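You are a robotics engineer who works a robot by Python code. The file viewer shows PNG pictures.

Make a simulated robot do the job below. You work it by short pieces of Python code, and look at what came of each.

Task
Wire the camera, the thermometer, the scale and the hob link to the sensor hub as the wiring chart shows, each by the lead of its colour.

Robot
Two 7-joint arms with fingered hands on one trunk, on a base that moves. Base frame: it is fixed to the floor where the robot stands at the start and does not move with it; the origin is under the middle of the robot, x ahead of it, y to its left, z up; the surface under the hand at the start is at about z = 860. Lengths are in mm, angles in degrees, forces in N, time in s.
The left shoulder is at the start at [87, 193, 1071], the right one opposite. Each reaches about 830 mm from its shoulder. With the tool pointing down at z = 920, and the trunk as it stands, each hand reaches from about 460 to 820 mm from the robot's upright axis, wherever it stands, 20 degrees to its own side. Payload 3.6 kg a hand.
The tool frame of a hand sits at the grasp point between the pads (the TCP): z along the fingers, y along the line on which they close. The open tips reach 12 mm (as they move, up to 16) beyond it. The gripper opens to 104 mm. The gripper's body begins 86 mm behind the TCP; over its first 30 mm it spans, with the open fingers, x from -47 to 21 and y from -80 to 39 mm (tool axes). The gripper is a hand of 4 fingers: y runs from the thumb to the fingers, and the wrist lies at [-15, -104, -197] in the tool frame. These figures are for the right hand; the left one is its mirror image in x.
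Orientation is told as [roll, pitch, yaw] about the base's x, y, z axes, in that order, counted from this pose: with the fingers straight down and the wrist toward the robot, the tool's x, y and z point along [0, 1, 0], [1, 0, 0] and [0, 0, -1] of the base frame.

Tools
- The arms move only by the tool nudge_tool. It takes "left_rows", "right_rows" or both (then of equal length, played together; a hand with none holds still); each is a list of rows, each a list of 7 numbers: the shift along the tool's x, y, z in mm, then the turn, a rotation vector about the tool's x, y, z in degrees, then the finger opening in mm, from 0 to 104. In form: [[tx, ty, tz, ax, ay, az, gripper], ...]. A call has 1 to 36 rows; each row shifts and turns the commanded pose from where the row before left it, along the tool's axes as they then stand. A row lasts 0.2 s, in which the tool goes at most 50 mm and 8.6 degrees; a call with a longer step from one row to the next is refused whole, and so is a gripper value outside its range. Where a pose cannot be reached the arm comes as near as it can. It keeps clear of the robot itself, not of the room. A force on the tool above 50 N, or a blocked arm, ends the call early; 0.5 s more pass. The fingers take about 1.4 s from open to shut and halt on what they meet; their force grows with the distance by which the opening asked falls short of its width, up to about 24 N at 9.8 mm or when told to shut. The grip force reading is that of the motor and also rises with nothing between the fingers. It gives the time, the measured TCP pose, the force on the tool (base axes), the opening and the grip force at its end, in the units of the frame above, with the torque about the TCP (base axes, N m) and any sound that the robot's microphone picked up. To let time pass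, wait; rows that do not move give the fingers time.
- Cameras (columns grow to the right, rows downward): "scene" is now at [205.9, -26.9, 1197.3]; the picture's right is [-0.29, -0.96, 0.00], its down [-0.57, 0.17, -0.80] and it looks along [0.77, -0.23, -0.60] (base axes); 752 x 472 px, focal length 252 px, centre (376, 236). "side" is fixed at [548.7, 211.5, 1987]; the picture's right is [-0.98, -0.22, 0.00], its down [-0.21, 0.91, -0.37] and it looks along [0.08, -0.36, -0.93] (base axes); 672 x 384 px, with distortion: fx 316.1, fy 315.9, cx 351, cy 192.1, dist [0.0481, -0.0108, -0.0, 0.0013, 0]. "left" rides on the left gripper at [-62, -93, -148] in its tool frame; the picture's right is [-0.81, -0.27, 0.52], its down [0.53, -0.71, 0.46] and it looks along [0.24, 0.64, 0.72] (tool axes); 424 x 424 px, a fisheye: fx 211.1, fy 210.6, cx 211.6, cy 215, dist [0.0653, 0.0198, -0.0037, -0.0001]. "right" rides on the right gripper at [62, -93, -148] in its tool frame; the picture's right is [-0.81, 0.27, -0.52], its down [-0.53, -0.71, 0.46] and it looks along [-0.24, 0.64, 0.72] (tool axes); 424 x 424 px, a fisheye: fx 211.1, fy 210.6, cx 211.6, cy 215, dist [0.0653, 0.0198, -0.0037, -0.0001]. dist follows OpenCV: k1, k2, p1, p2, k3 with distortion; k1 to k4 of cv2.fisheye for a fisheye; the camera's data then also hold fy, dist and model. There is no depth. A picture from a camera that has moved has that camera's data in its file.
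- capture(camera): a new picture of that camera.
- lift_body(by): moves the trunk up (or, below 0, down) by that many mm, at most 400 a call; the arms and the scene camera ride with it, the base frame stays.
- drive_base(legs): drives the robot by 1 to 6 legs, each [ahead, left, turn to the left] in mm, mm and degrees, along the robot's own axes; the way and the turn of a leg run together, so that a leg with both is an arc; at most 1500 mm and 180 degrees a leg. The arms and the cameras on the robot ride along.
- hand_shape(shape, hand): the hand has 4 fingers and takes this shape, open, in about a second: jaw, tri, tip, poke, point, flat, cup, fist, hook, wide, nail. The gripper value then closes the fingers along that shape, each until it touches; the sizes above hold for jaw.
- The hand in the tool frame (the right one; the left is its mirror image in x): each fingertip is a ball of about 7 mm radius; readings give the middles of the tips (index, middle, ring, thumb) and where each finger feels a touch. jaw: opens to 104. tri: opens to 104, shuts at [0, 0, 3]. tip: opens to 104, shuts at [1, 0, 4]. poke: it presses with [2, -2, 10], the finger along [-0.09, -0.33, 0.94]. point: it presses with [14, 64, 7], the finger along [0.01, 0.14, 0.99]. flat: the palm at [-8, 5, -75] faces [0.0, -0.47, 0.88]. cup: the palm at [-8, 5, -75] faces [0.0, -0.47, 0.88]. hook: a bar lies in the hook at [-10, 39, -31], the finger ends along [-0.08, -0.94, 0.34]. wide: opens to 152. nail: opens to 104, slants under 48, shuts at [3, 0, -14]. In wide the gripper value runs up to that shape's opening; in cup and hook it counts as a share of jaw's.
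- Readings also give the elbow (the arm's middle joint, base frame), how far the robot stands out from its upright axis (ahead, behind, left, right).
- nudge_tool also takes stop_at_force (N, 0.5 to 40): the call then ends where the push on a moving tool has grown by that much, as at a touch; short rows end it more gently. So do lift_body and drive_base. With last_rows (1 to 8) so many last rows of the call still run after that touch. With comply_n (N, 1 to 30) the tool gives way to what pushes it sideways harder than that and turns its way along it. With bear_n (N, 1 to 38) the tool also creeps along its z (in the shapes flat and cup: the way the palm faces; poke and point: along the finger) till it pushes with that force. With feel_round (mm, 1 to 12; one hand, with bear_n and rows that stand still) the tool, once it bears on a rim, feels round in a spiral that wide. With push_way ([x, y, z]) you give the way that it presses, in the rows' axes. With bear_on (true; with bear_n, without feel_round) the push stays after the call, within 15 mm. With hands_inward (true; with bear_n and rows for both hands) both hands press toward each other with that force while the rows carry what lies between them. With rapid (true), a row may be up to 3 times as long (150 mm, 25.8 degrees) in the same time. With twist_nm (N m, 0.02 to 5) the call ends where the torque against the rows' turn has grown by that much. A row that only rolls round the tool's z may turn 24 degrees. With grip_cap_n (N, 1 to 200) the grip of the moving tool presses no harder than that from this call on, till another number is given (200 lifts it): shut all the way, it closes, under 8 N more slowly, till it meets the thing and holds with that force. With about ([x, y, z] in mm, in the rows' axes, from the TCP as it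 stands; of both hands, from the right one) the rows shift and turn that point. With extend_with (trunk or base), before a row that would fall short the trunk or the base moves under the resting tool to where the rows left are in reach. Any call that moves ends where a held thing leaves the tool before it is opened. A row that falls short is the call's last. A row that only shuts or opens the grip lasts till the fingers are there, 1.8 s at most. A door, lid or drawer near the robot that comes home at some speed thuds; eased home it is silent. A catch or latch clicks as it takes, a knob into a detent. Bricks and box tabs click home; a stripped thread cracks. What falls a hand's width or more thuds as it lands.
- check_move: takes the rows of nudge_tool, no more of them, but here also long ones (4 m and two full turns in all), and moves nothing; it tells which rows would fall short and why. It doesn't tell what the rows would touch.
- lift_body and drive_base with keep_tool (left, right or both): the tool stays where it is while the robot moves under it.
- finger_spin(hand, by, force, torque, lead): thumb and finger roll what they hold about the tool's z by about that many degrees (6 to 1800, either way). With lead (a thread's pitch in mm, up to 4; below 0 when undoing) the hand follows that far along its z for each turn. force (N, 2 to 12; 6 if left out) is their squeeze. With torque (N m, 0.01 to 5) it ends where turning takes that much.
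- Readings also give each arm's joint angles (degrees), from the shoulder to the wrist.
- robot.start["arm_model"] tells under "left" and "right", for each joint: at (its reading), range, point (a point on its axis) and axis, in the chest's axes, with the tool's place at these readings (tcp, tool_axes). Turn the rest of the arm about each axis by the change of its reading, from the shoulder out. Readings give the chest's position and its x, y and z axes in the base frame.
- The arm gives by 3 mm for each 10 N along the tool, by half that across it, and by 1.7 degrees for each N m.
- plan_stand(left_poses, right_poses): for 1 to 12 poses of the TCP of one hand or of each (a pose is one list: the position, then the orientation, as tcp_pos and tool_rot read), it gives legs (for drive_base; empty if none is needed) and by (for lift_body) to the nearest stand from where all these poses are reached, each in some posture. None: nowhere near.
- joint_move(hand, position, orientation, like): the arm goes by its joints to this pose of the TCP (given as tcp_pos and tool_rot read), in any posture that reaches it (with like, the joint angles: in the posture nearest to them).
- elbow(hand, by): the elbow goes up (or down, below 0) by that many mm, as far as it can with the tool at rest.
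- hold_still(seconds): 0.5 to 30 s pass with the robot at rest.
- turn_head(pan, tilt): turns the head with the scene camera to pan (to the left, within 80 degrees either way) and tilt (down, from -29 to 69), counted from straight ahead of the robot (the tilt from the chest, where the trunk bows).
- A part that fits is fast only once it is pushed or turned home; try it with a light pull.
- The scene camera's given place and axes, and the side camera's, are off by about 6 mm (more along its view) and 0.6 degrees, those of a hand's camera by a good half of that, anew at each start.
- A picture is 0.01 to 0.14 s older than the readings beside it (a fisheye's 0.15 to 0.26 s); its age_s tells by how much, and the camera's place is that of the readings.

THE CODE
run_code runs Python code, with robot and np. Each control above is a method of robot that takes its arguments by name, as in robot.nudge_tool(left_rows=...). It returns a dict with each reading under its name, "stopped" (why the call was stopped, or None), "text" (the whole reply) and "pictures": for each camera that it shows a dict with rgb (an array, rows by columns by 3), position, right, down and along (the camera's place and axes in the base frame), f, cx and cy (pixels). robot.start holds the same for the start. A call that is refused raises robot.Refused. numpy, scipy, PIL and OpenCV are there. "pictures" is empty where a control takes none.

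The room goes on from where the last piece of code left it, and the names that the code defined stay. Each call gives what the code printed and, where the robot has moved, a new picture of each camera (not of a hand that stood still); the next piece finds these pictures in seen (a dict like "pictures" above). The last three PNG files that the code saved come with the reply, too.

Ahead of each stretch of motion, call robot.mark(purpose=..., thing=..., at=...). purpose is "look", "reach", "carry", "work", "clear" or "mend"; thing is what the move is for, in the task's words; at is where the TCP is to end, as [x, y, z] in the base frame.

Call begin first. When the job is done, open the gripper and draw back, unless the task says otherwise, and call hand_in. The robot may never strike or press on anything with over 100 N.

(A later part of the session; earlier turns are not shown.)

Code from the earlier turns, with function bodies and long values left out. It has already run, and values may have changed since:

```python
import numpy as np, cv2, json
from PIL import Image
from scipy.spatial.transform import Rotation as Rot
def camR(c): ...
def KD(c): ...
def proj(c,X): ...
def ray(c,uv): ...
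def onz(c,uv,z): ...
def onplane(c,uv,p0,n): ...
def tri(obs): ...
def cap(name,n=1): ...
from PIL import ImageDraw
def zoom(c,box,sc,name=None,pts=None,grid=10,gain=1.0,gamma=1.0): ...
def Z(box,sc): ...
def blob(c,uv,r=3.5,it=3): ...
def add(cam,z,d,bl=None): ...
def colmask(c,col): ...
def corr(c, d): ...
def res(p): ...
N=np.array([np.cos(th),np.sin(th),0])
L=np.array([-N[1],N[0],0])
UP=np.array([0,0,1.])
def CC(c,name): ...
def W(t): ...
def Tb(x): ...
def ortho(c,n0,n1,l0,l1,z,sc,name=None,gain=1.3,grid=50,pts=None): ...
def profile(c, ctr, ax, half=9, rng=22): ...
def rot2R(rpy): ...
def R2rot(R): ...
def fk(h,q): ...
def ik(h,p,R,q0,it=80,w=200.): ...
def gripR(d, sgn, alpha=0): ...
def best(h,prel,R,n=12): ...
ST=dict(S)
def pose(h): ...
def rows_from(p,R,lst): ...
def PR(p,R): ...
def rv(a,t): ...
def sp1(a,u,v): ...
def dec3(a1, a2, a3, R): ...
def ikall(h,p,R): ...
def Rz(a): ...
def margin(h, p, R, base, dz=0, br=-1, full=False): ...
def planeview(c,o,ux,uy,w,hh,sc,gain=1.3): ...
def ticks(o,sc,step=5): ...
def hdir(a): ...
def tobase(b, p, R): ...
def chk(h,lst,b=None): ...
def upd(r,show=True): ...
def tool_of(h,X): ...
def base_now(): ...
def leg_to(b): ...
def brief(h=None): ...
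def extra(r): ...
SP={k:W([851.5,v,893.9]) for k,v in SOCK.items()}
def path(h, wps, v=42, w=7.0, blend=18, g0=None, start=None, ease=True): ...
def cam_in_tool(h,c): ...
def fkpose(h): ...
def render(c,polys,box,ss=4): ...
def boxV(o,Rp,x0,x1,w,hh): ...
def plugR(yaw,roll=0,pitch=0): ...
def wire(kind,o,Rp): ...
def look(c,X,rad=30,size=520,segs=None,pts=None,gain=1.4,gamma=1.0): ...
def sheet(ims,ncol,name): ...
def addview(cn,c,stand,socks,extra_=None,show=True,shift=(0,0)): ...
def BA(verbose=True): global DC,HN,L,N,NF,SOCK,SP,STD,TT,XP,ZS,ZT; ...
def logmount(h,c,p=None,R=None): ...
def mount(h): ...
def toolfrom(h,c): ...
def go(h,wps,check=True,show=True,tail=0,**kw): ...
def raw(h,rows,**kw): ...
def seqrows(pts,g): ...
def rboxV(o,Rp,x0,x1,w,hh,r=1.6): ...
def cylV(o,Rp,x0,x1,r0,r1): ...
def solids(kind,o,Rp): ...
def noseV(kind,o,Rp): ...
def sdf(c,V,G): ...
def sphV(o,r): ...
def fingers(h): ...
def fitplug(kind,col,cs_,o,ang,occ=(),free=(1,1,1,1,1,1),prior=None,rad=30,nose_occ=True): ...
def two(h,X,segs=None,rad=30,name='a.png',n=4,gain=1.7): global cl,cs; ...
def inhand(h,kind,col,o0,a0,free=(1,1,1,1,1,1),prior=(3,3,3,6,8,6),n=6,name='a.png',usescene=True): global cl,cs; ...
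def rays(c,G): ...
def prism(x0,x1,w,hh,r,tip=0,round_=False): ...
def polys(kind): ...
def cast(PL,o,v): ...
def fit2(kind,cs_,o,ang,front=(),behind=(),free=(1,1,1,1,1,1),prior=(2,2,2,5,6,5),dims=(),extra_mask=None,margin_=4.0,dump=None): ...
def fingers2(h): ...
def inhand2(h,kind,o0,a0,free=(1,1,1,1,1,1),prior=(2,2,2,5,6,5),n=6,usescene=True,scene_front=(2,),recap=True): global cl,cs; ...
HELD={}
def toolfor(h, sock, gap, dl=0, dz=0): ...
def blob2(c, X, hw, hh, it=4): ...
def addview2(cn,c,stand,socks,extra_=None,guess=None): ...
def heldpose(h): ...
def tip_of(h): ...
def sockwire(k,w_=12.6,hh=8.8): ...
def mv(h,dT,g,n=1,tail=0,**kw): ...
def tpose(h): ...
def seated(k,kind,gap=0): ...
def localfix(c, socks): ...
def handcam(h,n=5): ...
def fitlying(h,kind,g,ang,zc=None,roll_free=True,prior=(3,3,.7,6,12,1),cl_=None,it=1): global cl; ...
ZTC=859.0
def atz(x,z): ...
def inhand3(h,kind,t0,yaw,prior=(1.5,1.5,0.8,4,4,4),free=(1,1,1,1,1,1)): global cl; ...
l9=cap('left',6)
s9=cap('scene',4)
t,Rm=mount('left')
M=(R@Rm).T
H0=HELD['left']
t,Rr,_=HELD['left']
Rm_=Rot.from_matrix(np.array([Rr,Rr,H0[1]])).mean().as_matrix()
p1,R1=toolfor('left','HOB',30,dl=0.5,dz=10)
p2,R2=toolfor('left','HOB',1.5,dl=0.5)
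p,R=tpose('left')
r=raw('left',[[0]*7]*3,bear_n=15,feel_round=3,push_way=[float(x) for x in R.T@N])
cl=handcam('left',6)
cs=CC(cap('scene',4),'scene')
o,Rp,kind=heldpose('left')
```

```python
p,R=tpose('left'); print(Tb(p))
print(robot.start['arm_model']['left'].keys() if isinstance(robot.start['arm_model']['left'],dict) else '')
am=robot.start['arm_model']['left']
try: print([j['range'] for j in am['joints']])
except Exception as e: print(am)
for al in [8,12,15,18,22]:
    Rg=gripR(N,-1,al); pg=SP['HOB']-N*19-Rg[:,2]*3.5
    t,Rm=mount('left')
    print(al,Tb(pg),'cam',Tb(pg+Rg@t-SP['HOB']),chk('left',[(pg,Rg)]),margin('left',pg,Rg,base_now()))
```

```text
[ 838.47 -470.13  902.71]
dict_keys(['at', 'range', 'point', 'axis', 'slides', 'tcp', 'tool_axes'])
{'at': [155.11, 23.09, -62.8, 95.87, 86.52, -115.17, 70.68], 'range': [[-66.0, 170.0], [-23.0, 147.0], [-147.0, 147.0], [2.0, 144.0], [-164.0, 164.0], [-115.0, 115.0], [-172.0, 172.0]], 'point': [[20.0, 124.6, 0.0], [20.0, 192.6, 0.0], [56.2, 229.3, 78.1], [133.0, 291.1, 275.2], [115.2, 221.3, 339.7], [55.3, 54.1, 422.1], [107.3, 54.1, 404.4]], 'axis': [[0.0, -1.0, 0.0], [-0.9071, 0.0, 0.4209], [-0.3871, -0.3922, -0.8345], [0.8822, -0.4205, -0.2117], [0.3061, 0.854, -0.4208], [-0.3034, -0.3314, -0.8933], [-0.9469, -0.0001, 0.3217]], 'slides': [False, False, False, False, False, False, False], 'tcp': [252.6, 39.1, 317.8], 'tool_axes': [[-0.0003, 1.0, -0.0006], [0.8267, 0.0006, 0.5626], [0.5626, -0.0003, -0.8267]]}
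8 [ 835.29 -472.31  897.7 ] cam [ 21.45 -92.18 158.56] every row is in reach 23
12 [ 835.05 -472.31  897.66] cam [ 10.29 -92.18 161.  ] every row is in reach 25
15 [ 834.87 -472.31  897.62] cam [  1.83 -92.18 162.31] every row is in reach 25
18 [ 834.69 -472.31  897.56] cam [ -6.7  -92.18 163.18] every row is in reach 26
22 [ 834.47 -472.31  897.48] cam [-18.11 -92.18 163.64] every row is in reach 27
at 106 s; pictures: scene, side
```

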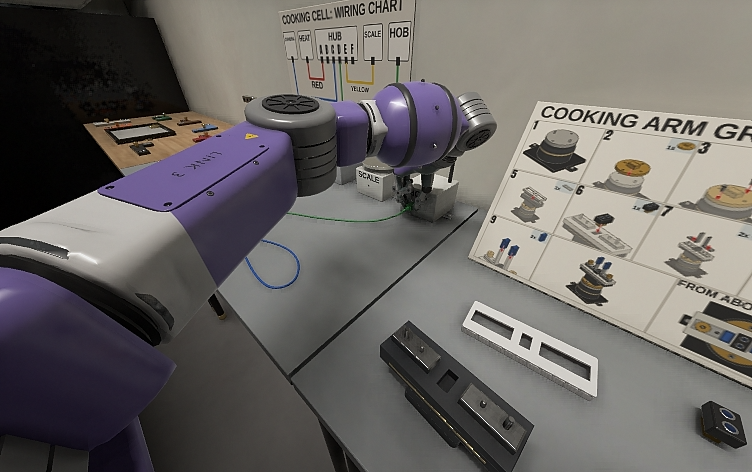

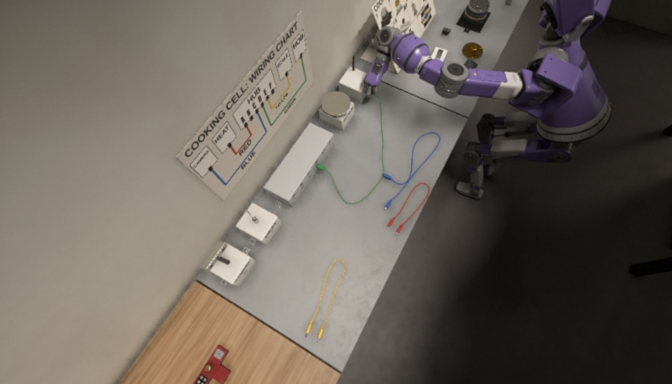

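```python
robot.mark(purpose='work',thing='push the green plug home in the hob link socket',at=[float(x) for x in SP['HOB']-N*19+UP*3.5])
p,R=tpose('left')
Rg=gripR(N,-1,17); pg=SP['HOB']-N*21.5-Rg[:,2]*3.5+L*0.8
pa=p-N*2.5
lst=[(pa,R,0),(pa-L*0.5,R,12),(pa-L*0.8,R,24),(pa-L*0.8,R,25)]
from scipy.spatial.transform import Slerp
sl=Slerp([0,1],Rot.from_matrix(np.array([R,Rg])))
for s_ in [0.2,0.5,0.8,1.0]:
    lst.append((lst[3][0]*(1-s_)+pg*s_,sl(s_).as_matrix(),25))
rows=rows_from(p,R,lst)
r=raw('left',rows)
cl=handcam('left',8); cs=CC(cap('scene',4),'scene'); la=cl
o=seated('HOB','G',1.9)
sheet([look(c,SP['HOB']-N*10,size=560,rad=30,gain=1.5,gamma=0.8,segs=sg) for sg in [None,sockwire('HOB')+wire('G',o,plugR(0))] for c in [cl,cs]],2,'a.png')
```

```text
> left joints allow a turn about the tool's z of: [100.0, -60.0]
t 108.6 stopped: None base [ 184.  -829.    -0.3] chest [6.4, -866.0, 1081.6]
left tcp(T) [ 835.83 -471.3   895.9 ] rot [-17.0, 0.1, 73.3] F(T) [-0.4  -0.75  0.2 ] M [-0.    0.01 -0.01] w 24.8 gf 0.1
  tips [[-8.4, 19.9, 4.5], [8.6, 19.3, 4.6], [24.8, -7.0, -55.6], [-0.1, -19.3, 2.9]] q [130.8, 45.4, -98.6, 80.6, 56.1, -96.3, 129.4] elbow(T) [ 510.07 -437.18 1095.3 ]
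  true tcp [ 835.37 -470.99  896.8 ]
at 109 s; pictures: scene, left, side, a.png
```

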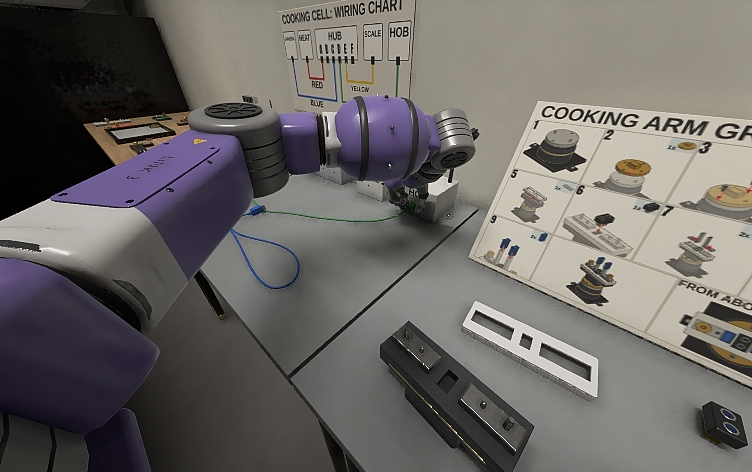

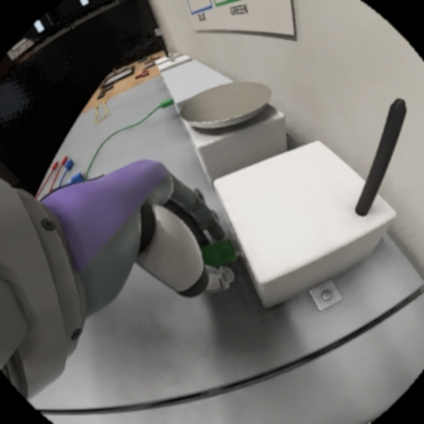

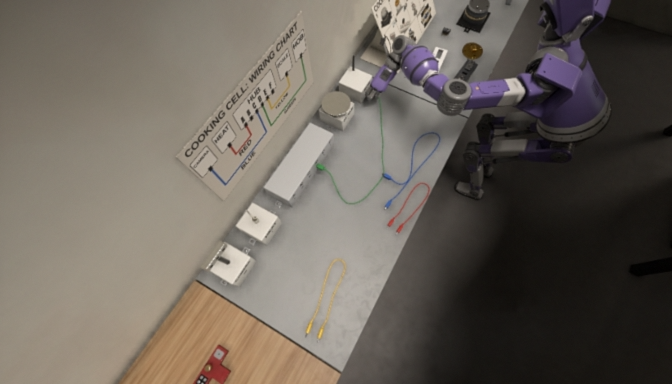

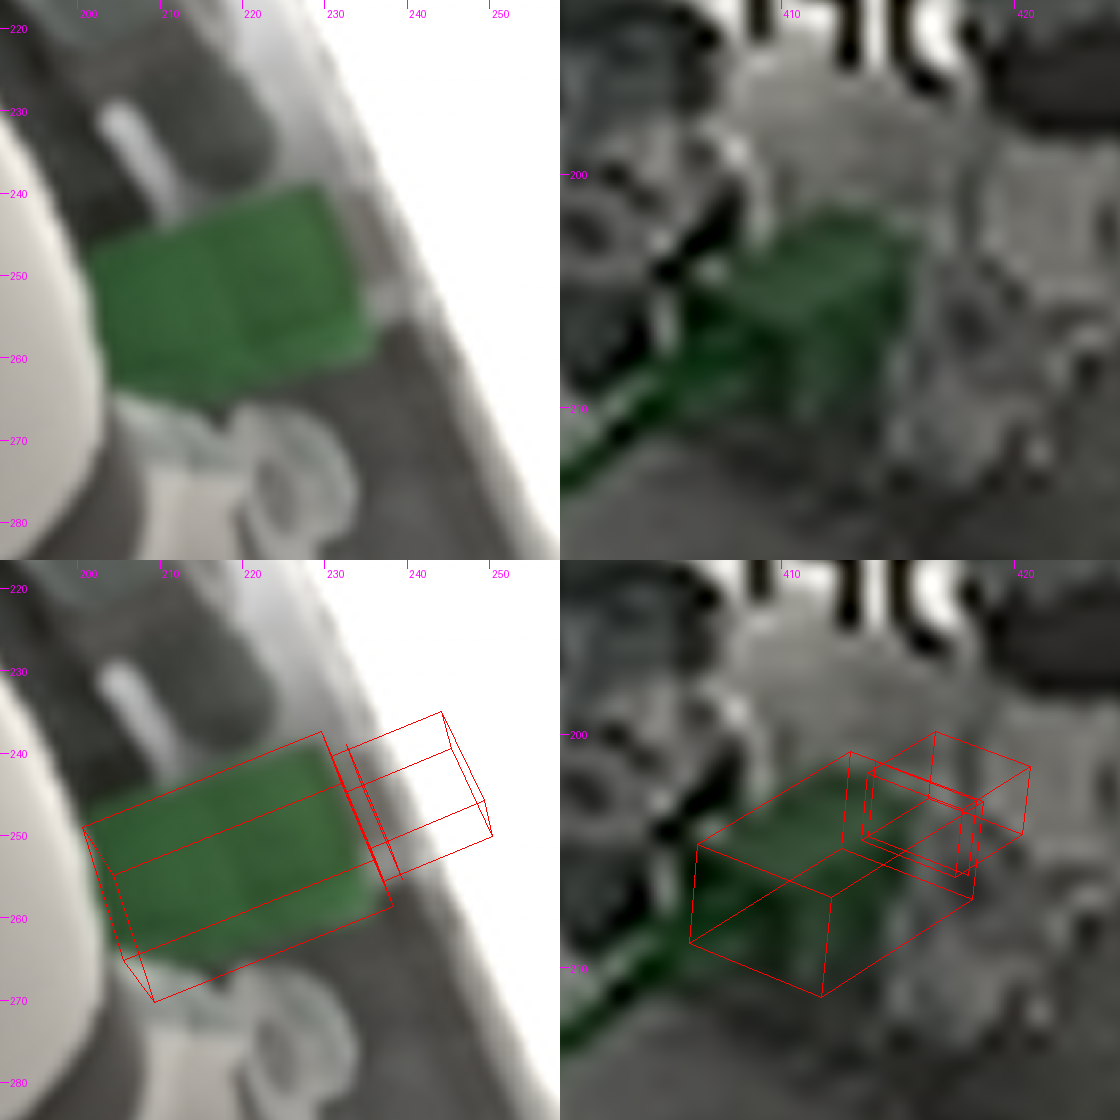

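```python
def gapview(c,k,sc=16):
    o,xs,ys=planeview(c,SP[k]+UP*4-N*5,N,-L,50,36,sc,1.0); 
    im=Image.fromarray(np.clip(255*(o/255*1.4)**0.8,0,255).astype(np.uint8)); d=ImageDraw.Draw(im)
    for x in range(-25,20,5):
        X=(x+5-xs[0])*sc; d.line([(X,0),(X,12)],fill=(255,0,255)); d.text((X+2,12),str(x),fill=(255,0,255))
    return im
r=raw('left',[[0,0,0,0,0,0,0]]*2)
lb=handcam('left',8)
p,R=tpose('left'); pb=p.copy()
r=raw('left',[[0]*7]*7,bear_n=20,push_way=[float(x) for x in R.T@N])
lc=handcam('left',8)
print(Tb(tpose('left')[0]-pb))
sheet([gapview(c,'HOB') for c in [la,lb,lc]],2,'a.png')
```

```text
> left_mean force: [-0.16, 1.1, 0.18]
  > left_touch: [[-9.8, 7.7, 3.9], [9.5, 7.1, 2.9], -, [-0.7, -9.2, 1.7]]
  > right_mean force: [-0.04, -0.24, -0.07]
  > left joints allow a turn about the tool's z of: [100.0, -60.0]
t 110.1 stopped: None base [ 184.  -829.    -0.3] chest [6.4, -865.9, 1081.5]
left tcp(T) [ 833.57 -472.49  896.4 ] rot [-17.0, 0.0, 73.4] F(T) [-0.32  1.78 -0.2 ] M [-0.01  0.02  0.03] w 11.1 gf 23.5
  tips [[-9.7, 12.6, 3.5], [9.4, 12.9, 4.2], [25.0, -7.5, -62.8], [0.1, -13.2, 2.4]] q [130.7, 45.4, -98.7, 80.6, 56.0, -96.3, 129.5] elbow(T) [ 510.7  -438.25 1094.9 ]
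  true tcp [ 834.   -472.45  896.48]
  > left_mean force: [-11.08, 5.4, 0.09]
  > left_touch: [[-8.6, 6.6, 4.9], [8.5, 9.1, 4.5], -, [2.4, -9.3, 2.3]]
  > right_mean force: [0.17, 0.0, -0.05]
  > left joints allow a turn about the tool's z of: [100.0, -50.0]
t 111.6 stopped: None base [ 184.  -829.    -0.3] chest [5.4, -865.3, 1084.9]
left tcp(T) [ 838.23 -470.27  896.4 ] rot [-16.5, -0.2, 73.9] F(T) [-16.65   2.66  -0.9 ] M [-0.03  0.04  0.11] w 10.1 gf 23.4
  tips [[-10.6, 10.6, 4.3], [7.8, 13.2, 3.6], [24.9, -4.3, -65.9], [3.6, -13.6, 1.9]] q [130.3, 44.0, -98.5, 77.8, 56.2, -96.1, 128.3] elbow(T) [ 515.97 -440.54 1092.9 ]
  true tcp [ 838.44 -470.46  896.1 ]
[ 4.44  1.99 -0.38]
at 112 s; pictures: scene, left, side, a.png
```

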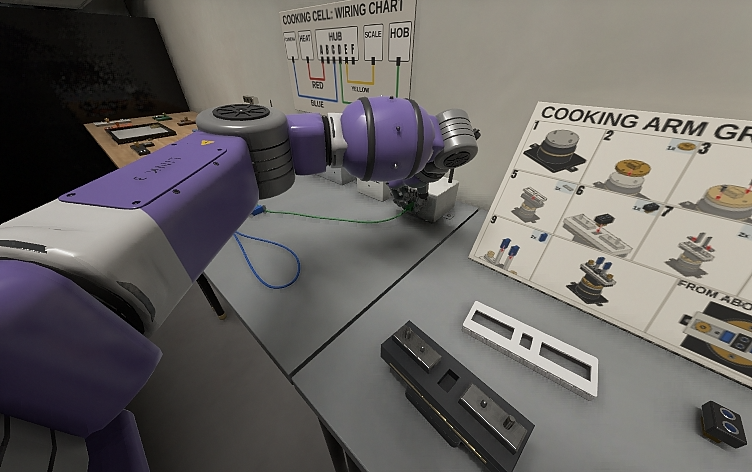

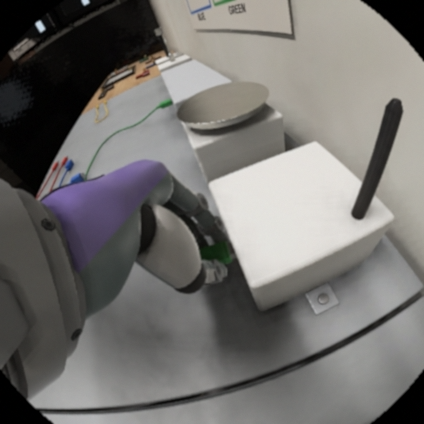

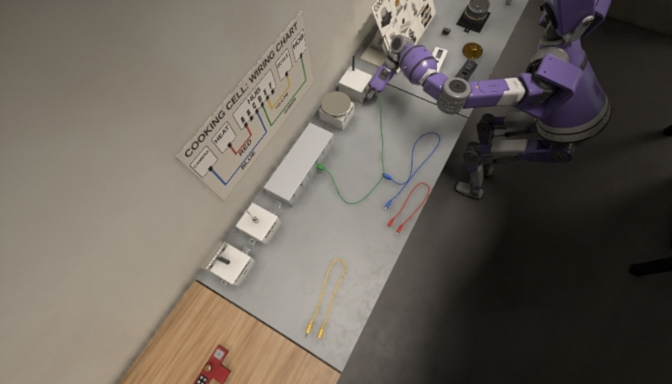

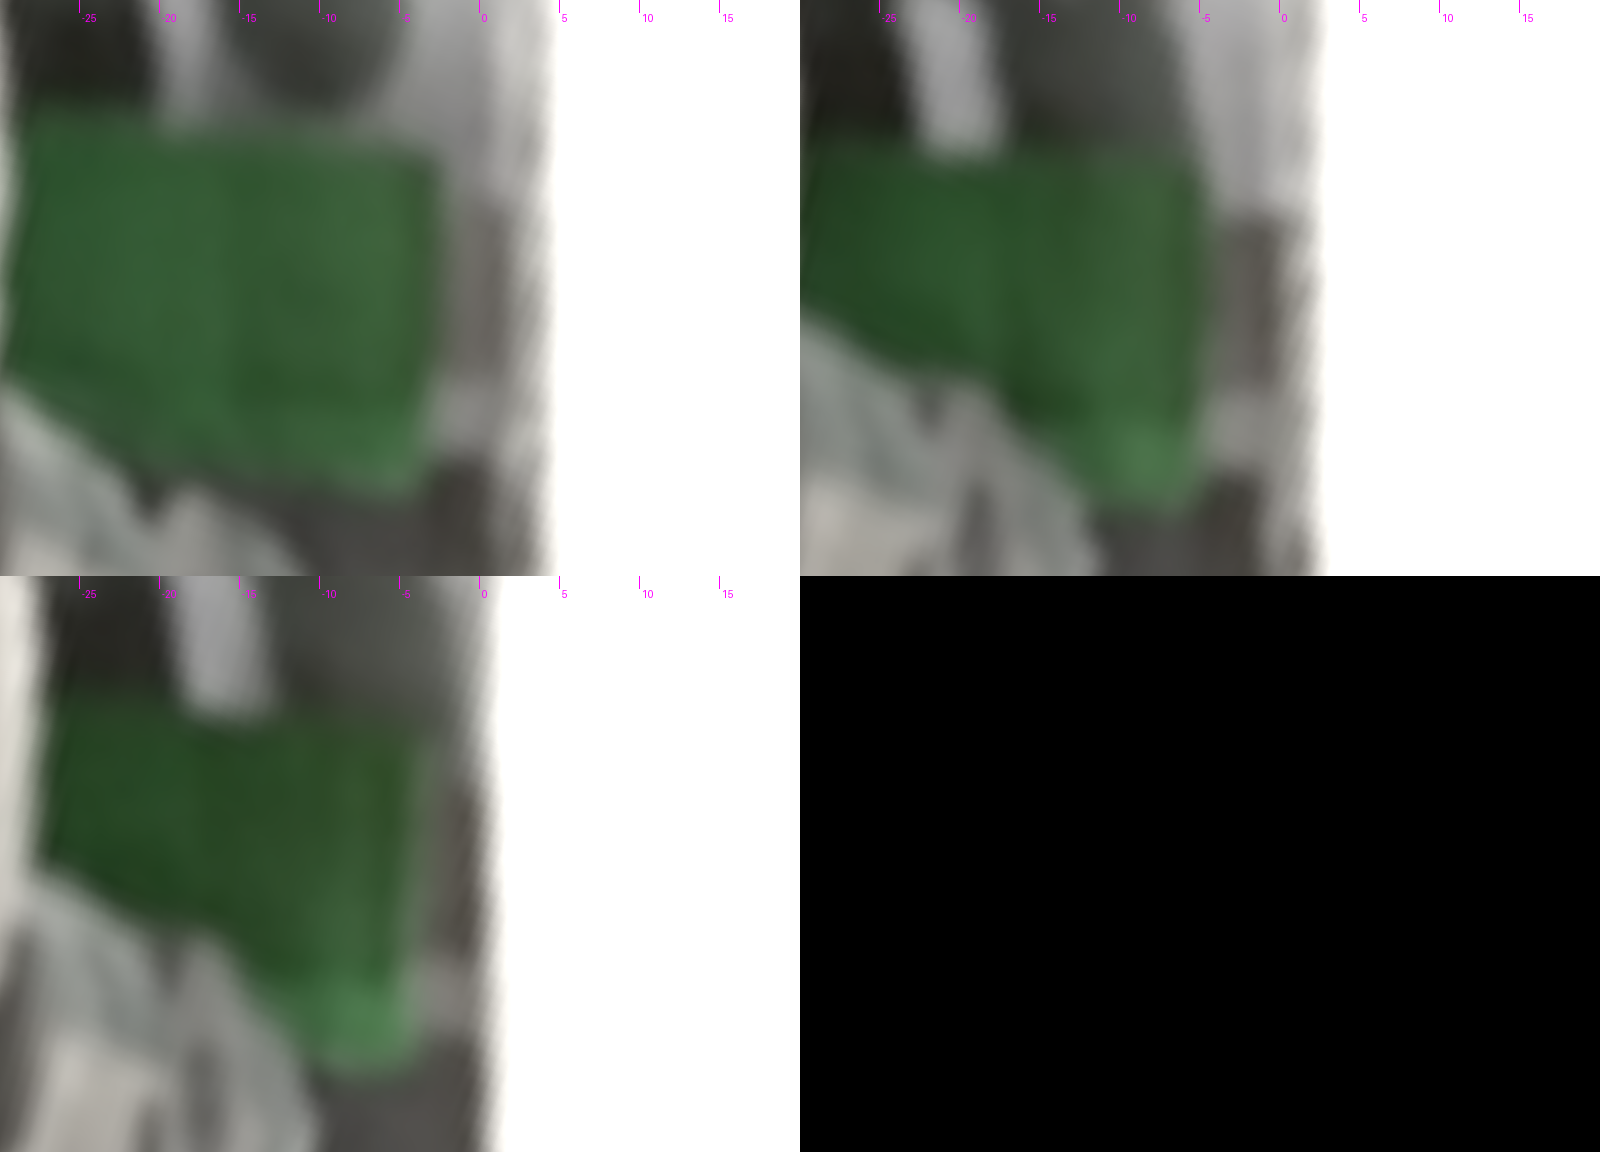

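```python
p,R=tpose('left')
# commanded pose lies ahead of the measured one by the arm's give; come back in one step while opening
cmd_ahead=2.5
lst=[(p-N*(cmd_ahead+2.5),R,0),(p-N*(cmd_ahead+4),R,21),(p-N*(cmd_ahead+7),R,21),(p-N*(cmd_ahead+8.8),R,21),(p-N*(cmd_ahead+8.8),R,21)]
r=raw('left',rows_from(p,R,lst))
ld=handcam('left',8)
print(Tb(tpose('left')[0]-SP['HOB']))
sheet([gapview(c,'HOB') for c in [la,ld]],2,'a.png')
```

```text
> left joints allow a turn about the tool's z of: [100.0, -60.0]
t 113.1 stopped: None base [ 184.  -829.    -0.3] chest [6.6, -866.6, 1084.4]
left tcp(T) [ 834.97 -472.28  897.  ] rot [-17.2, -0.1, 73.3] F(T) [ 0.48 -0.9  -0.3 ] M [-0.    0.05  0.  ] w 21.6 gf 0.1
  tips [[-8.8, 18.1, 4.7], [7.8, 18.1, 4.3], [24.9, -5.4, -61.9], [1.8, -18.7, 3.0]] q [130.4, 45.6, -98.0, 81.0, 55.6, -96.5, 129.5] elbow(T) [ 509.49 -433.5  1091.9 ]
  true tcp [ 834.96 -472.19  896.85]
[-19.82   0.11   2.62]
at 113 s; pictures: scene, left, side, a.png
```

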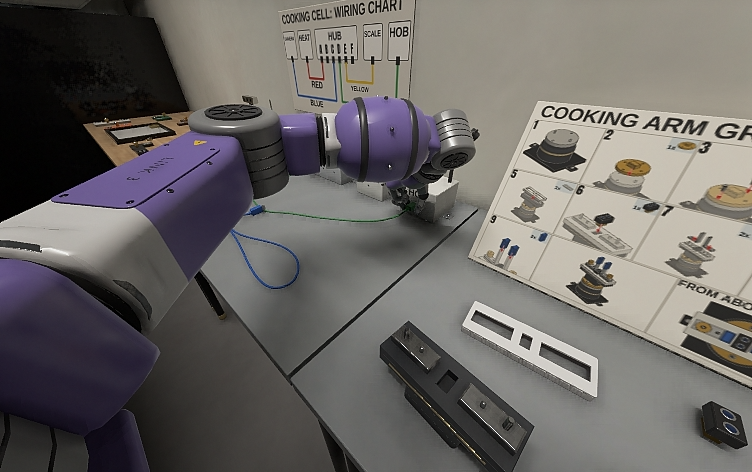

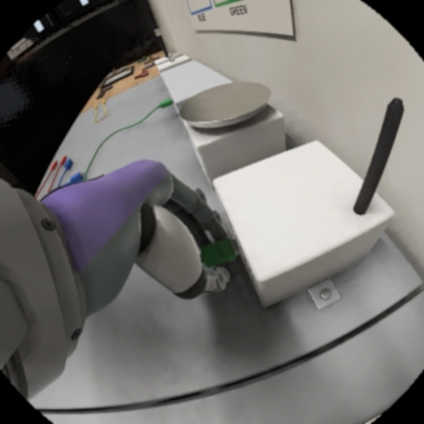

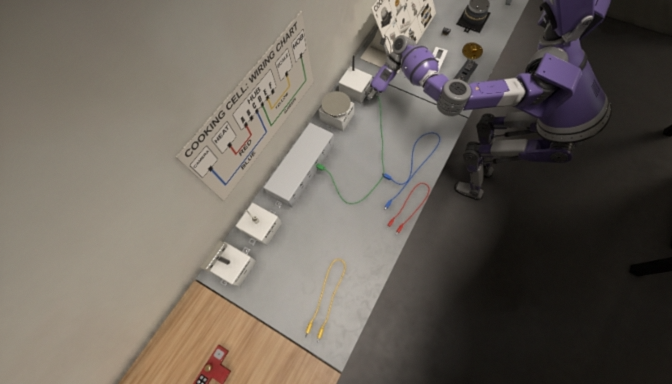

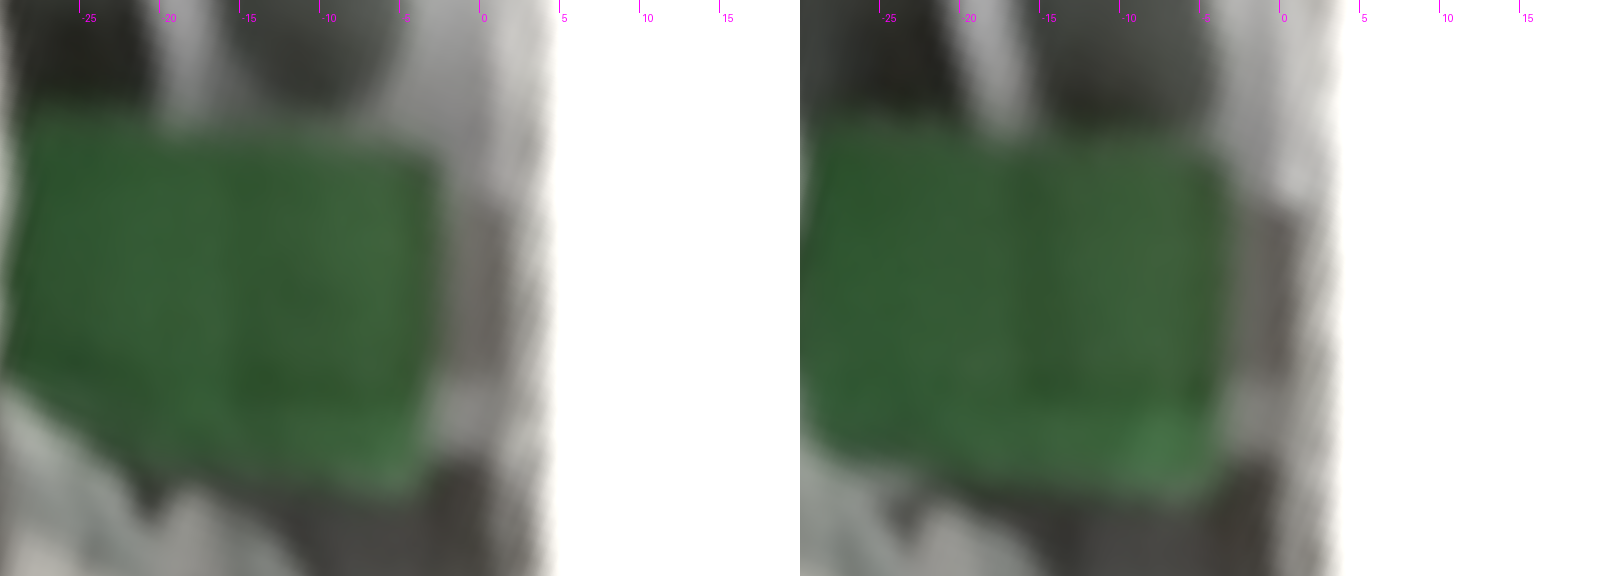

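```python
p,R=tpose('left')
lst=[(p-N*3,R,21),(p-N*5-L*0.3,R,21),(p-N*5-L*0.3,R,0),(p-N*5-L*0.3,R,0)]
r=raw('left',rows_from(p,R,lst))
le=handcam('left',8); p,R=tpose('left'); pb=p.copy()
v=R.T@(-L*0.8)
r=raw('left',[list(v)+[0,0,0,0]]*6+[[0]*7]*3,bear_n=16,push_way=[float(x) for x in R.T@N])
lf=handcam('left',8)
print(Tb(tpose('left')[0]-pb))
sheet([gapview(c,'HOB') for c in [le,lf]],2,'a.png')
```

```text
> left_mean force: [-1.2, 1.37, 0.03]
  > left_touch: [[-7.5, 7.6, 4.3], [6.0, 8.0, 3.9], -, [-0.2, -8.7, 4.2]]
  > right_mean force: [-0.15, 0.13, 0.12]
  > left joints allow a turn about the tool's z of: [100.0, -70.0]
t 115.3 stopped: None base [ 184.  -829.    -0.3] chest [6.6, -866.4, 1084.4]
left tcp(T) [ 828.51 -472.64  895.6 ] rot [-17.1, 0.1, 73.5] F(T) [-1.79  1.45  0.1 ] M [0.04 0.01 0.01] w 10.2 gf 24.1
  tips [[-7.8, 12.7, 3.8], [6.6, 13.2, 3.0], [25.5, -6.6, -63.1], [0.5, -12.4, 4.1]] q [130.3, 46.5, -97.9, 82.7, 55.5, -97.1, 130.1] elbow(T) [ 505.31 -428.9  1094.1 ]
  true tcp [ 829.04 -472.21  896.27]
  > left_mean force: [-10.3, 7.31, 0.42]
  > left_touch: [[-8.4, 8.0, 4.2], [9.0, 8.5, 4.3], -, [1.9, -8.0, 1.9]]
  > right_mean force: [0.0, 0.14, -0.19]
  > left joints allow a turn about the tool's z of: [100.0, -60.0]
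t 117.4 stopped: None base [ 184.1 -828.9   -0.3] chest [5.4, -866.5, 1082.5]
left tcp(T) [ 833.42 -472.32  896.7 ] rot [-16.8, -0.3, 73.9] F(T) [-10.71   4.43  -0.5 ] M [0.   0.   0.07] w 11.0 gf 23.9
  tips [[-8.4, 13.4, 3.9], [8.9, 12.8, 4.2], [25.0, -4.2, -66.1], [1.2, -13.1, 1.8]] q [130.0, 44.9, -97.7, 80.3, 55.6, -97.3, 129.6] elbow(T) [ 511.46 -436.25 1094.2 ]
  true tcp [ 833.87 -472.66  897.02]
[ 4.84 -0.45  0.75]
at 118 s; pictures: scene, left, side, a.png
```

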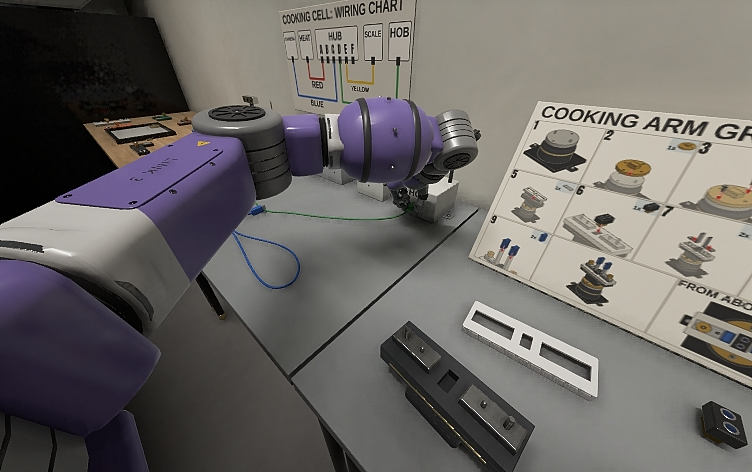

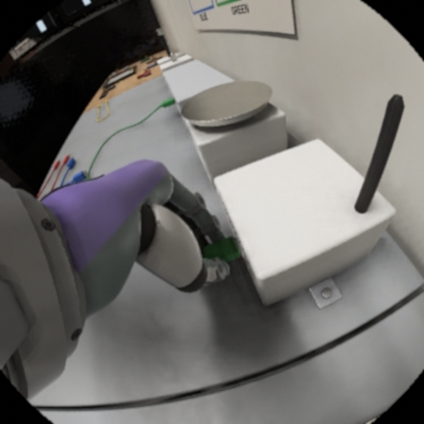

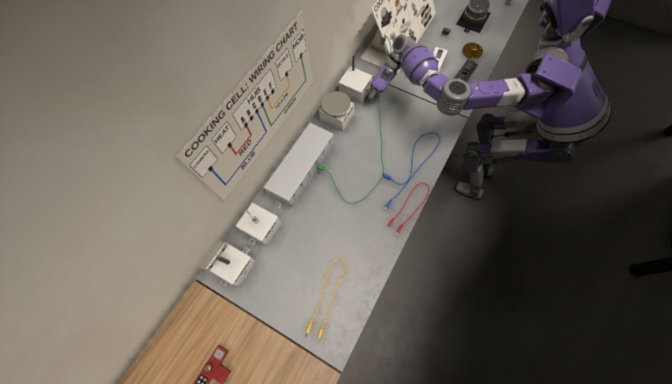

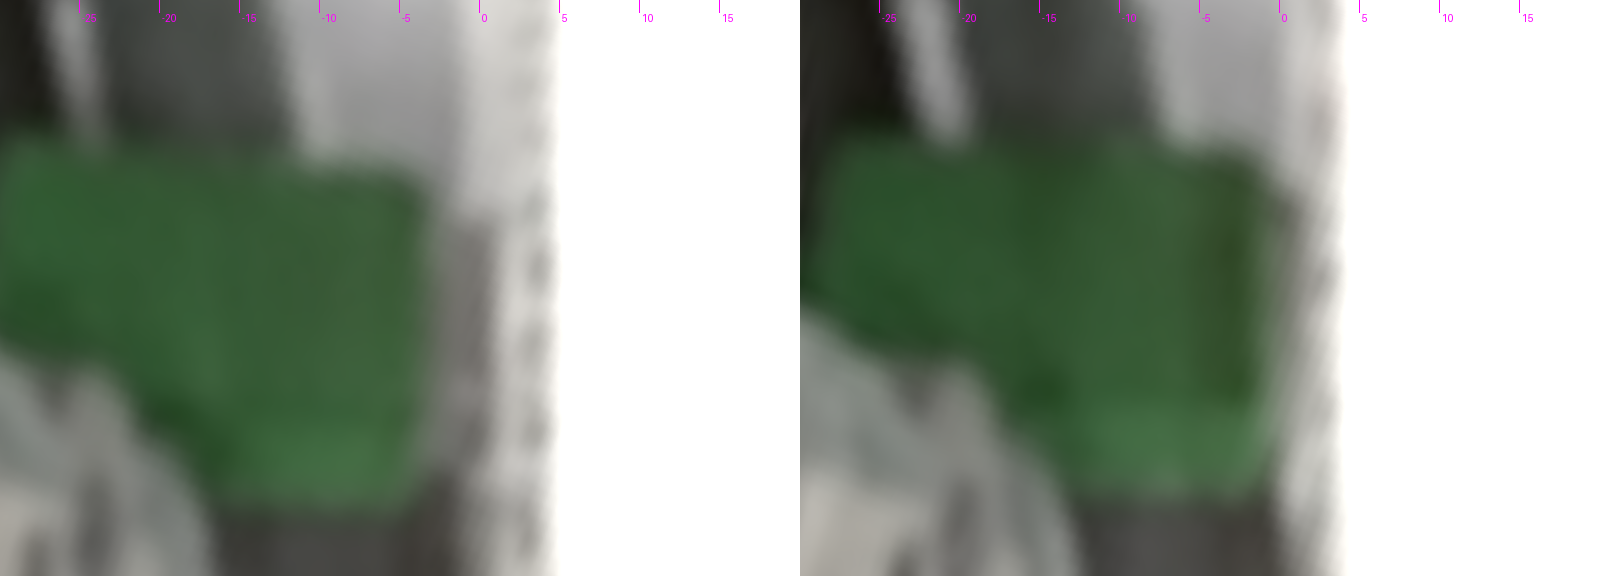

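```python
p,R=tpose('left'); pb=p.copy()
r=raw('left',[[0]*7]*7,bear_n=18,push_way=[float(x) for x in R.T@N])
lg=handcam('left',8)
print(Tb(tpose('left')[0]-pb))
sheet([gapview(c,'HOB') for c in [lf,lg]],2,'a.png')
```

```text
> left_mean force: [-11.96, 8.44, -0.17]
  > left_touch: [[-9.0, 8.8, 4.3], [9.2, 9.4, 3.8], -, [1.7, -7.0, 2.7]]
  > right_mean force: [0.0, -0.07, 0.0]
  > left joints allow a turn about the tool's z of: [100.0, -60.0]
  > heard: snap
t 119.2 stopped: None base [ 183.8 -828.9   -0.3] chest [5.0, -866.0, 1083.8]
left tcp(T) [ 835.22 -472.41  895.8 ] rot [-16.7, -0.3, 73.9] F(T) [-16.15   5.52  -0.1 ] M [-0.01 -0.    0.12] w 10.9 gf 24.0
  tips [[-8.4, 13.4, 3.9], [8.9, 12.8, 4.2], [25.0, -4.2, -66.1], [2.8, -13.2, 1.7]] q [129.8, 44.2, -97.5, 78.9, 55.5, -97.1, 129.0] elbow(T) [ 512.56 -443.44 1095.5 ]
  true tcp [ 836.11 -472.44  896.92]
[ 2.23  0.22 -0.1 ]
at 119 s; pictures: scene, side, a.png
```

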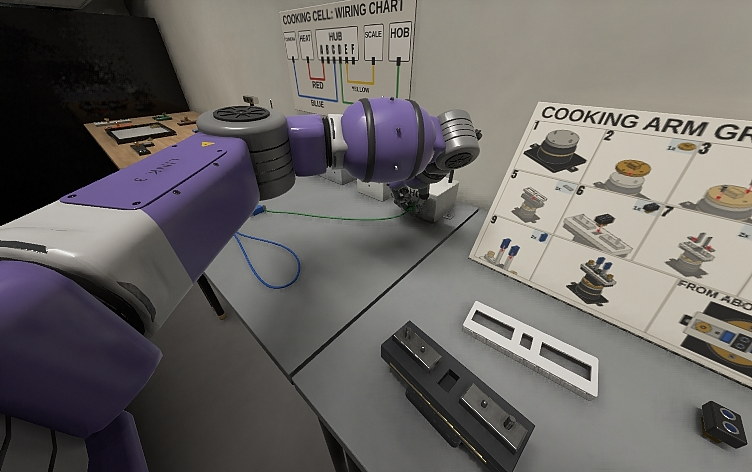

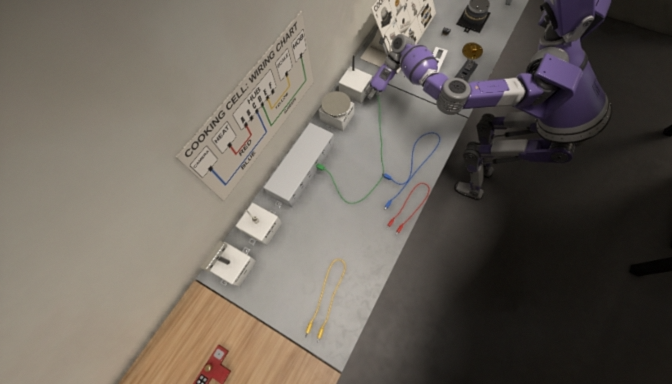

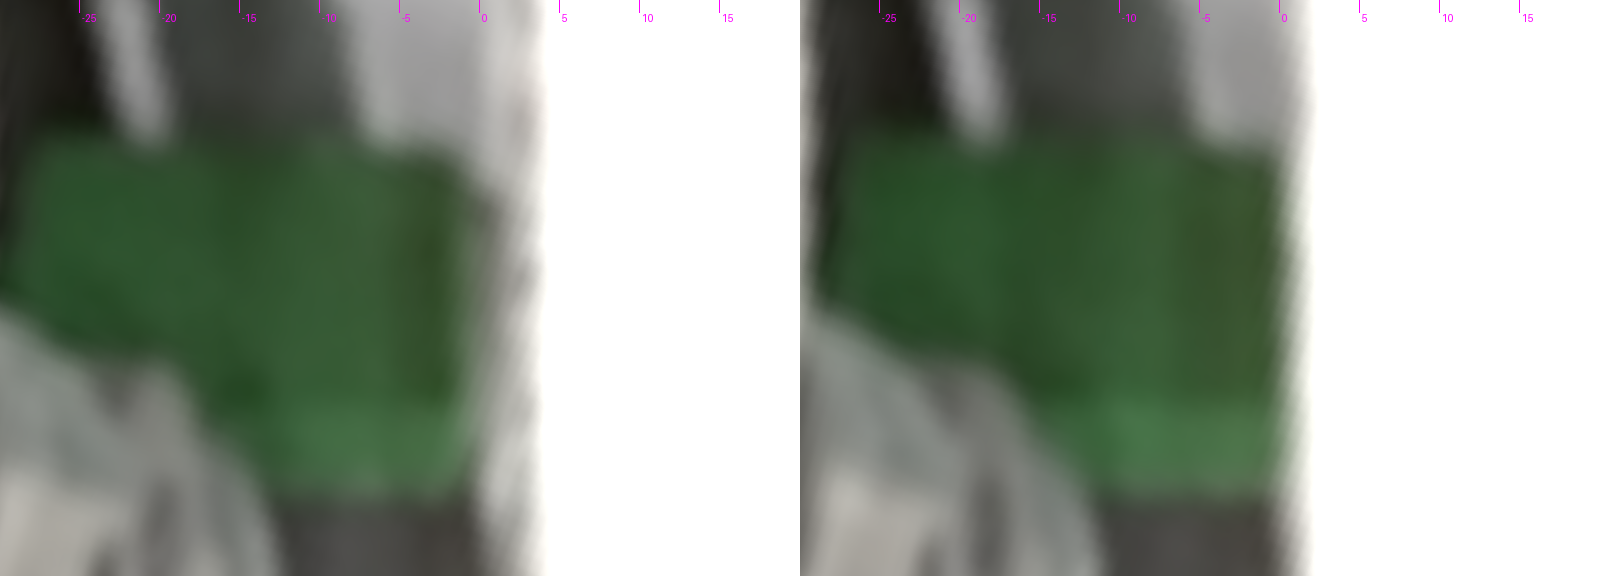

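```python
b=base_now()
for (dn,dl,z,yaw) in [(400,330,1080,0),(420,300,1060,-20),(380,330,1060,-30),(420,300,1100,-40),(450,300,1060,-30)]:
    pk=W([b[0]+dn,b[1]+dl,z]); Rk=gripR(hdir(yaw),-1,10)
    print(dn,dl,z,yaw,margin('left',pk,Rk,b),chk('left',[(pk,Rk)])[:120])
```

```text
400 330 1080 0 12 every row is in reach
420 300 1060 -20 14 left hand would fall short: row 1 (row 1: joint 1, 6 at its end (1 is at the shoulder); short by 18.0 mm and 1.0 degrees
380 330 1060 -30 7 every row is in reach
420 300 1100 -40 17 every row is in reach
450 300 1060 -30 18 every row is in reach
at 119 s; pictures: scene, side
```

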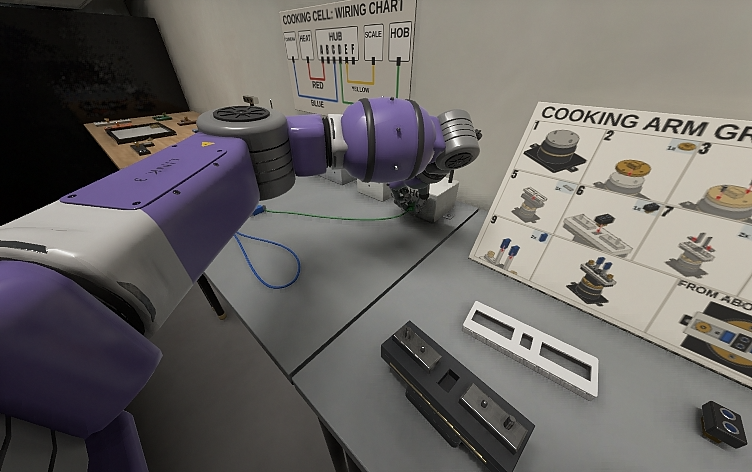

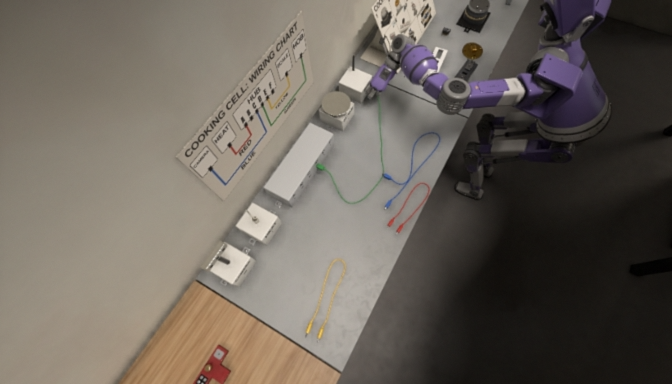

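```python
sd=CC(cap('side',8),'side')
ortho(sd,400,900,-520,520,ZTC+4,1.5,'a.png',gain=1.5)
ortho(sd,440,700,-300,60,ZTC+6,3.5,'b.png',gain=1.5)
```

```text
at 119 s; pictures: a.png, b.png
```

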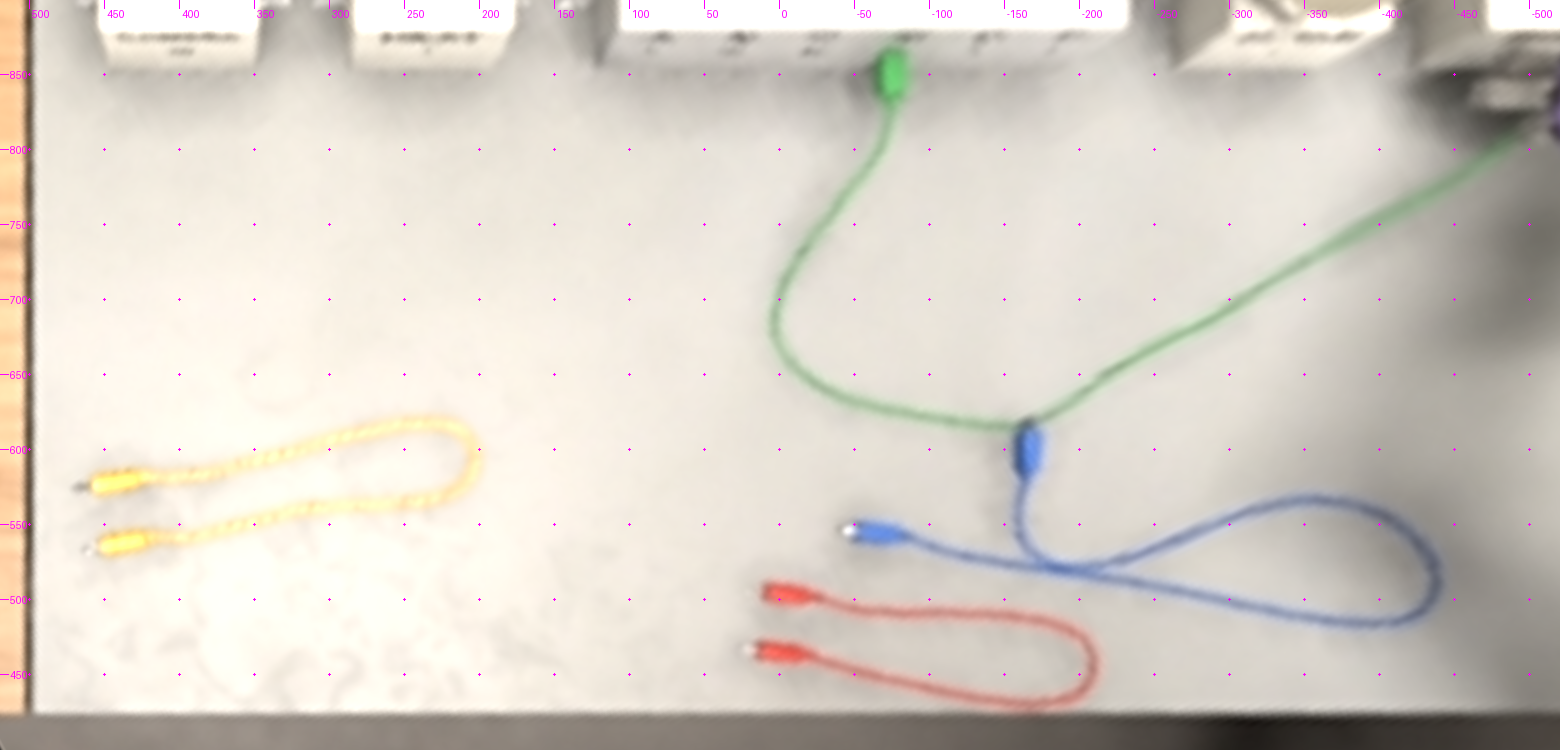

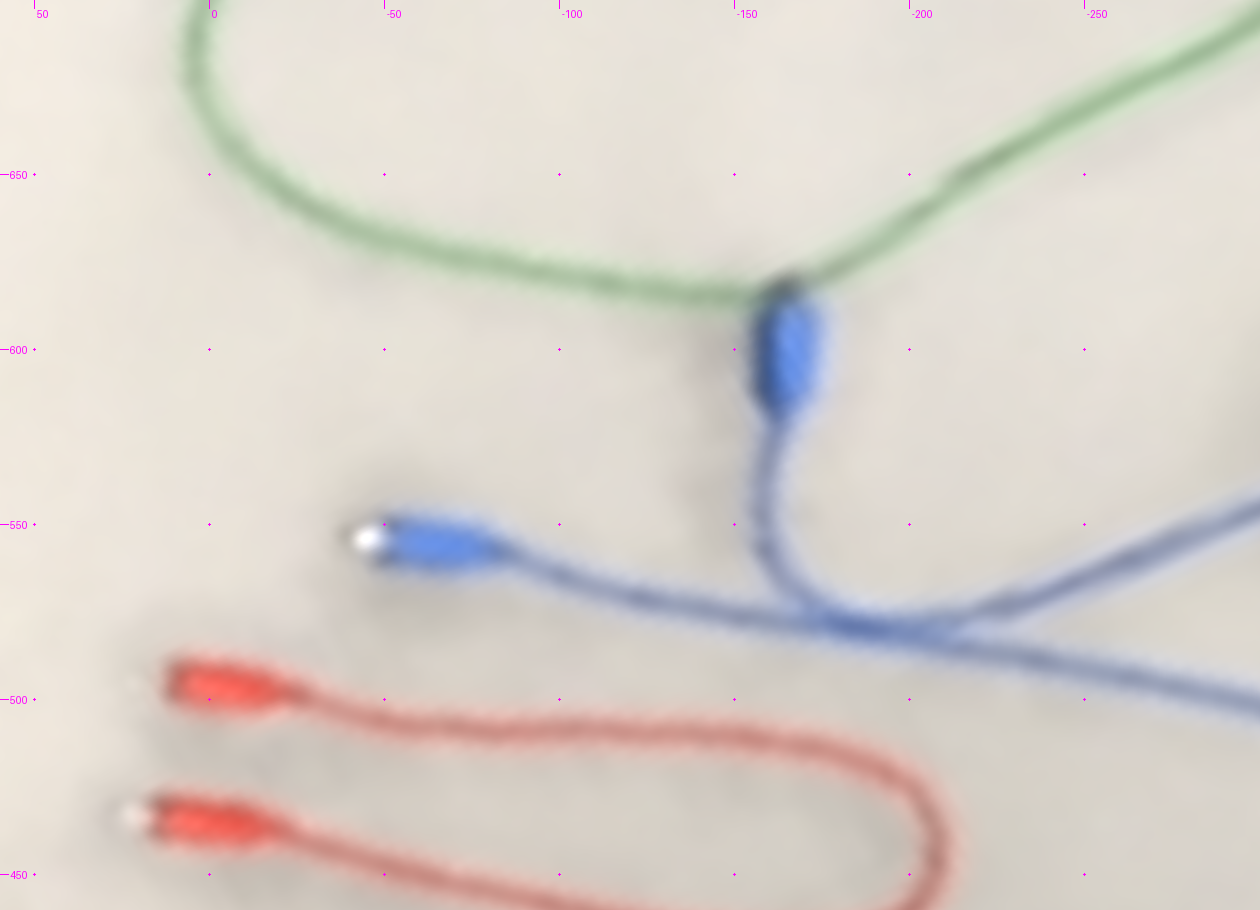

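```python
T1=[('D',SP['D']-N*24+UP*3,gripR(N,-1,17)),('B1',W([596,-170,872]),gripR(hdir(-3),-1,1)),('B1h',W([596,-170,920]),gripR(hdir(-3),-1,1)),('mid',W([720,-80,940]),gripR(hdir(-20),-1,1)),('C',SP['C']-N*20+UP*9,gripR(N,-1,1)),('Cpre',SP['C']-N*60+UP*15,gripR(N,-1,1))]
for bn in [140,165,183,210]:
    for bl in [-560,-520,-480,-440,-400]:
        print(bn,bl,[margin('left',p_,R_,(bn,bl,0)) for _,p_,R_ in T1])
```

```text
140 -560 [38, 23, 21, 27, -99, -99]
140 -520 [34, 19, 18, 25, -99, 31]
140 -480 [32, 17, 15, 21, -99, 27]
140 -440 [29, 14, 12, 18, -99, 25]
140 -400 [28, 11, 10, 17, 24, 23]
165 -560 [35, 20, 20, 29, -99, 33]
165 -520 [33, 18, 18, 27, -99, 27]
165 -480 [30, 17, 15, 23, 29, 24]
165 -440 [28, 13, 13, 20, 26, 23]
165 -400 [26, 7, 8, 16, 24, 21]
183 -560 [32, 16, 16, 30, 12, 31]
183 -520 [30, 14, 14, 27, 31, 26]
183 -480 [28, 13, 13, 24, 27, 24]
183 -440 [27, 10, 13, 21, 24, 22]
183 -400 [26, 4, 8, 18, 23, 21]
210 -560 [31, 10, 11, 31, 33, 28]
210 -520 [28, 8, 9, 29, 27, 24]
210 -480 [26, 7, 8, 25, 25, 21]
210 -440 [24, 6, 8, 22, 23, 19]
210 -400 [22, 0, 5, 18, 21, 18]
at 119 s; pictures: none, as the robot has not moved
```

```python
b=base_now(); p,R=tpose('left')
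pk=W([772,b[1]+398,965]); Rk=gripR(N,-1,17)
robot.mark(purpose='clear',thing='green plug in the hob link',at=[float(x) for x in pk])
# commanded pose = measured + force/stiffness
F=Tb(ST['left_wrist_force']); pc=p+N*7.8-L*4.4
p0=p-N*2.5
lst=[(p+N*2-L*1.5,R,0),(p0,R,12),(p0,R,26)]
rows=rows_from(pc,R,lst)+path('left',[(p0+UP*28-N*6,R,26),(pk,Rk,26)],start=(p0,R),g0=26,blend=10)
t=robot.check_move(left_rows=rows)['text']; print(t[:60],len(rows))
if 'every row' in t: r=raw('left',rows)
```

```text
every row is in reach
left fingertips at the last pose, as n 8
  > left joints allow a turn about the tool's z of: [250.0, -70.0]
t 121.8 stopped: None base [ 184.  -829.    -0.3] chest [6.3, -866.7, 1084.7]
left tcp(T) [ 770.22 -428.22  965.3 ] rot [-17.4, 0.2, 73.1] F(T) [ 0.21  0.69 -0.5 ] M [-0.   -0.03  0.03] w 26.1 gf 0.0
  tips [[-8.2, 20.3, 4.2], [7.9, 19.8, 4.2], [25.0, -7.2, -55.7], [-0.2, -20.7, 3.1]] q [137.4, 59.5, -94.5, 96.1, 57.5, -104.3, 125.1] elbow(T) [ 451.43 -381.08 1117.1 ]
  true tcp [ 770.03 -428.42  964.88]
at 122 s; pictures: scene, left, side
```

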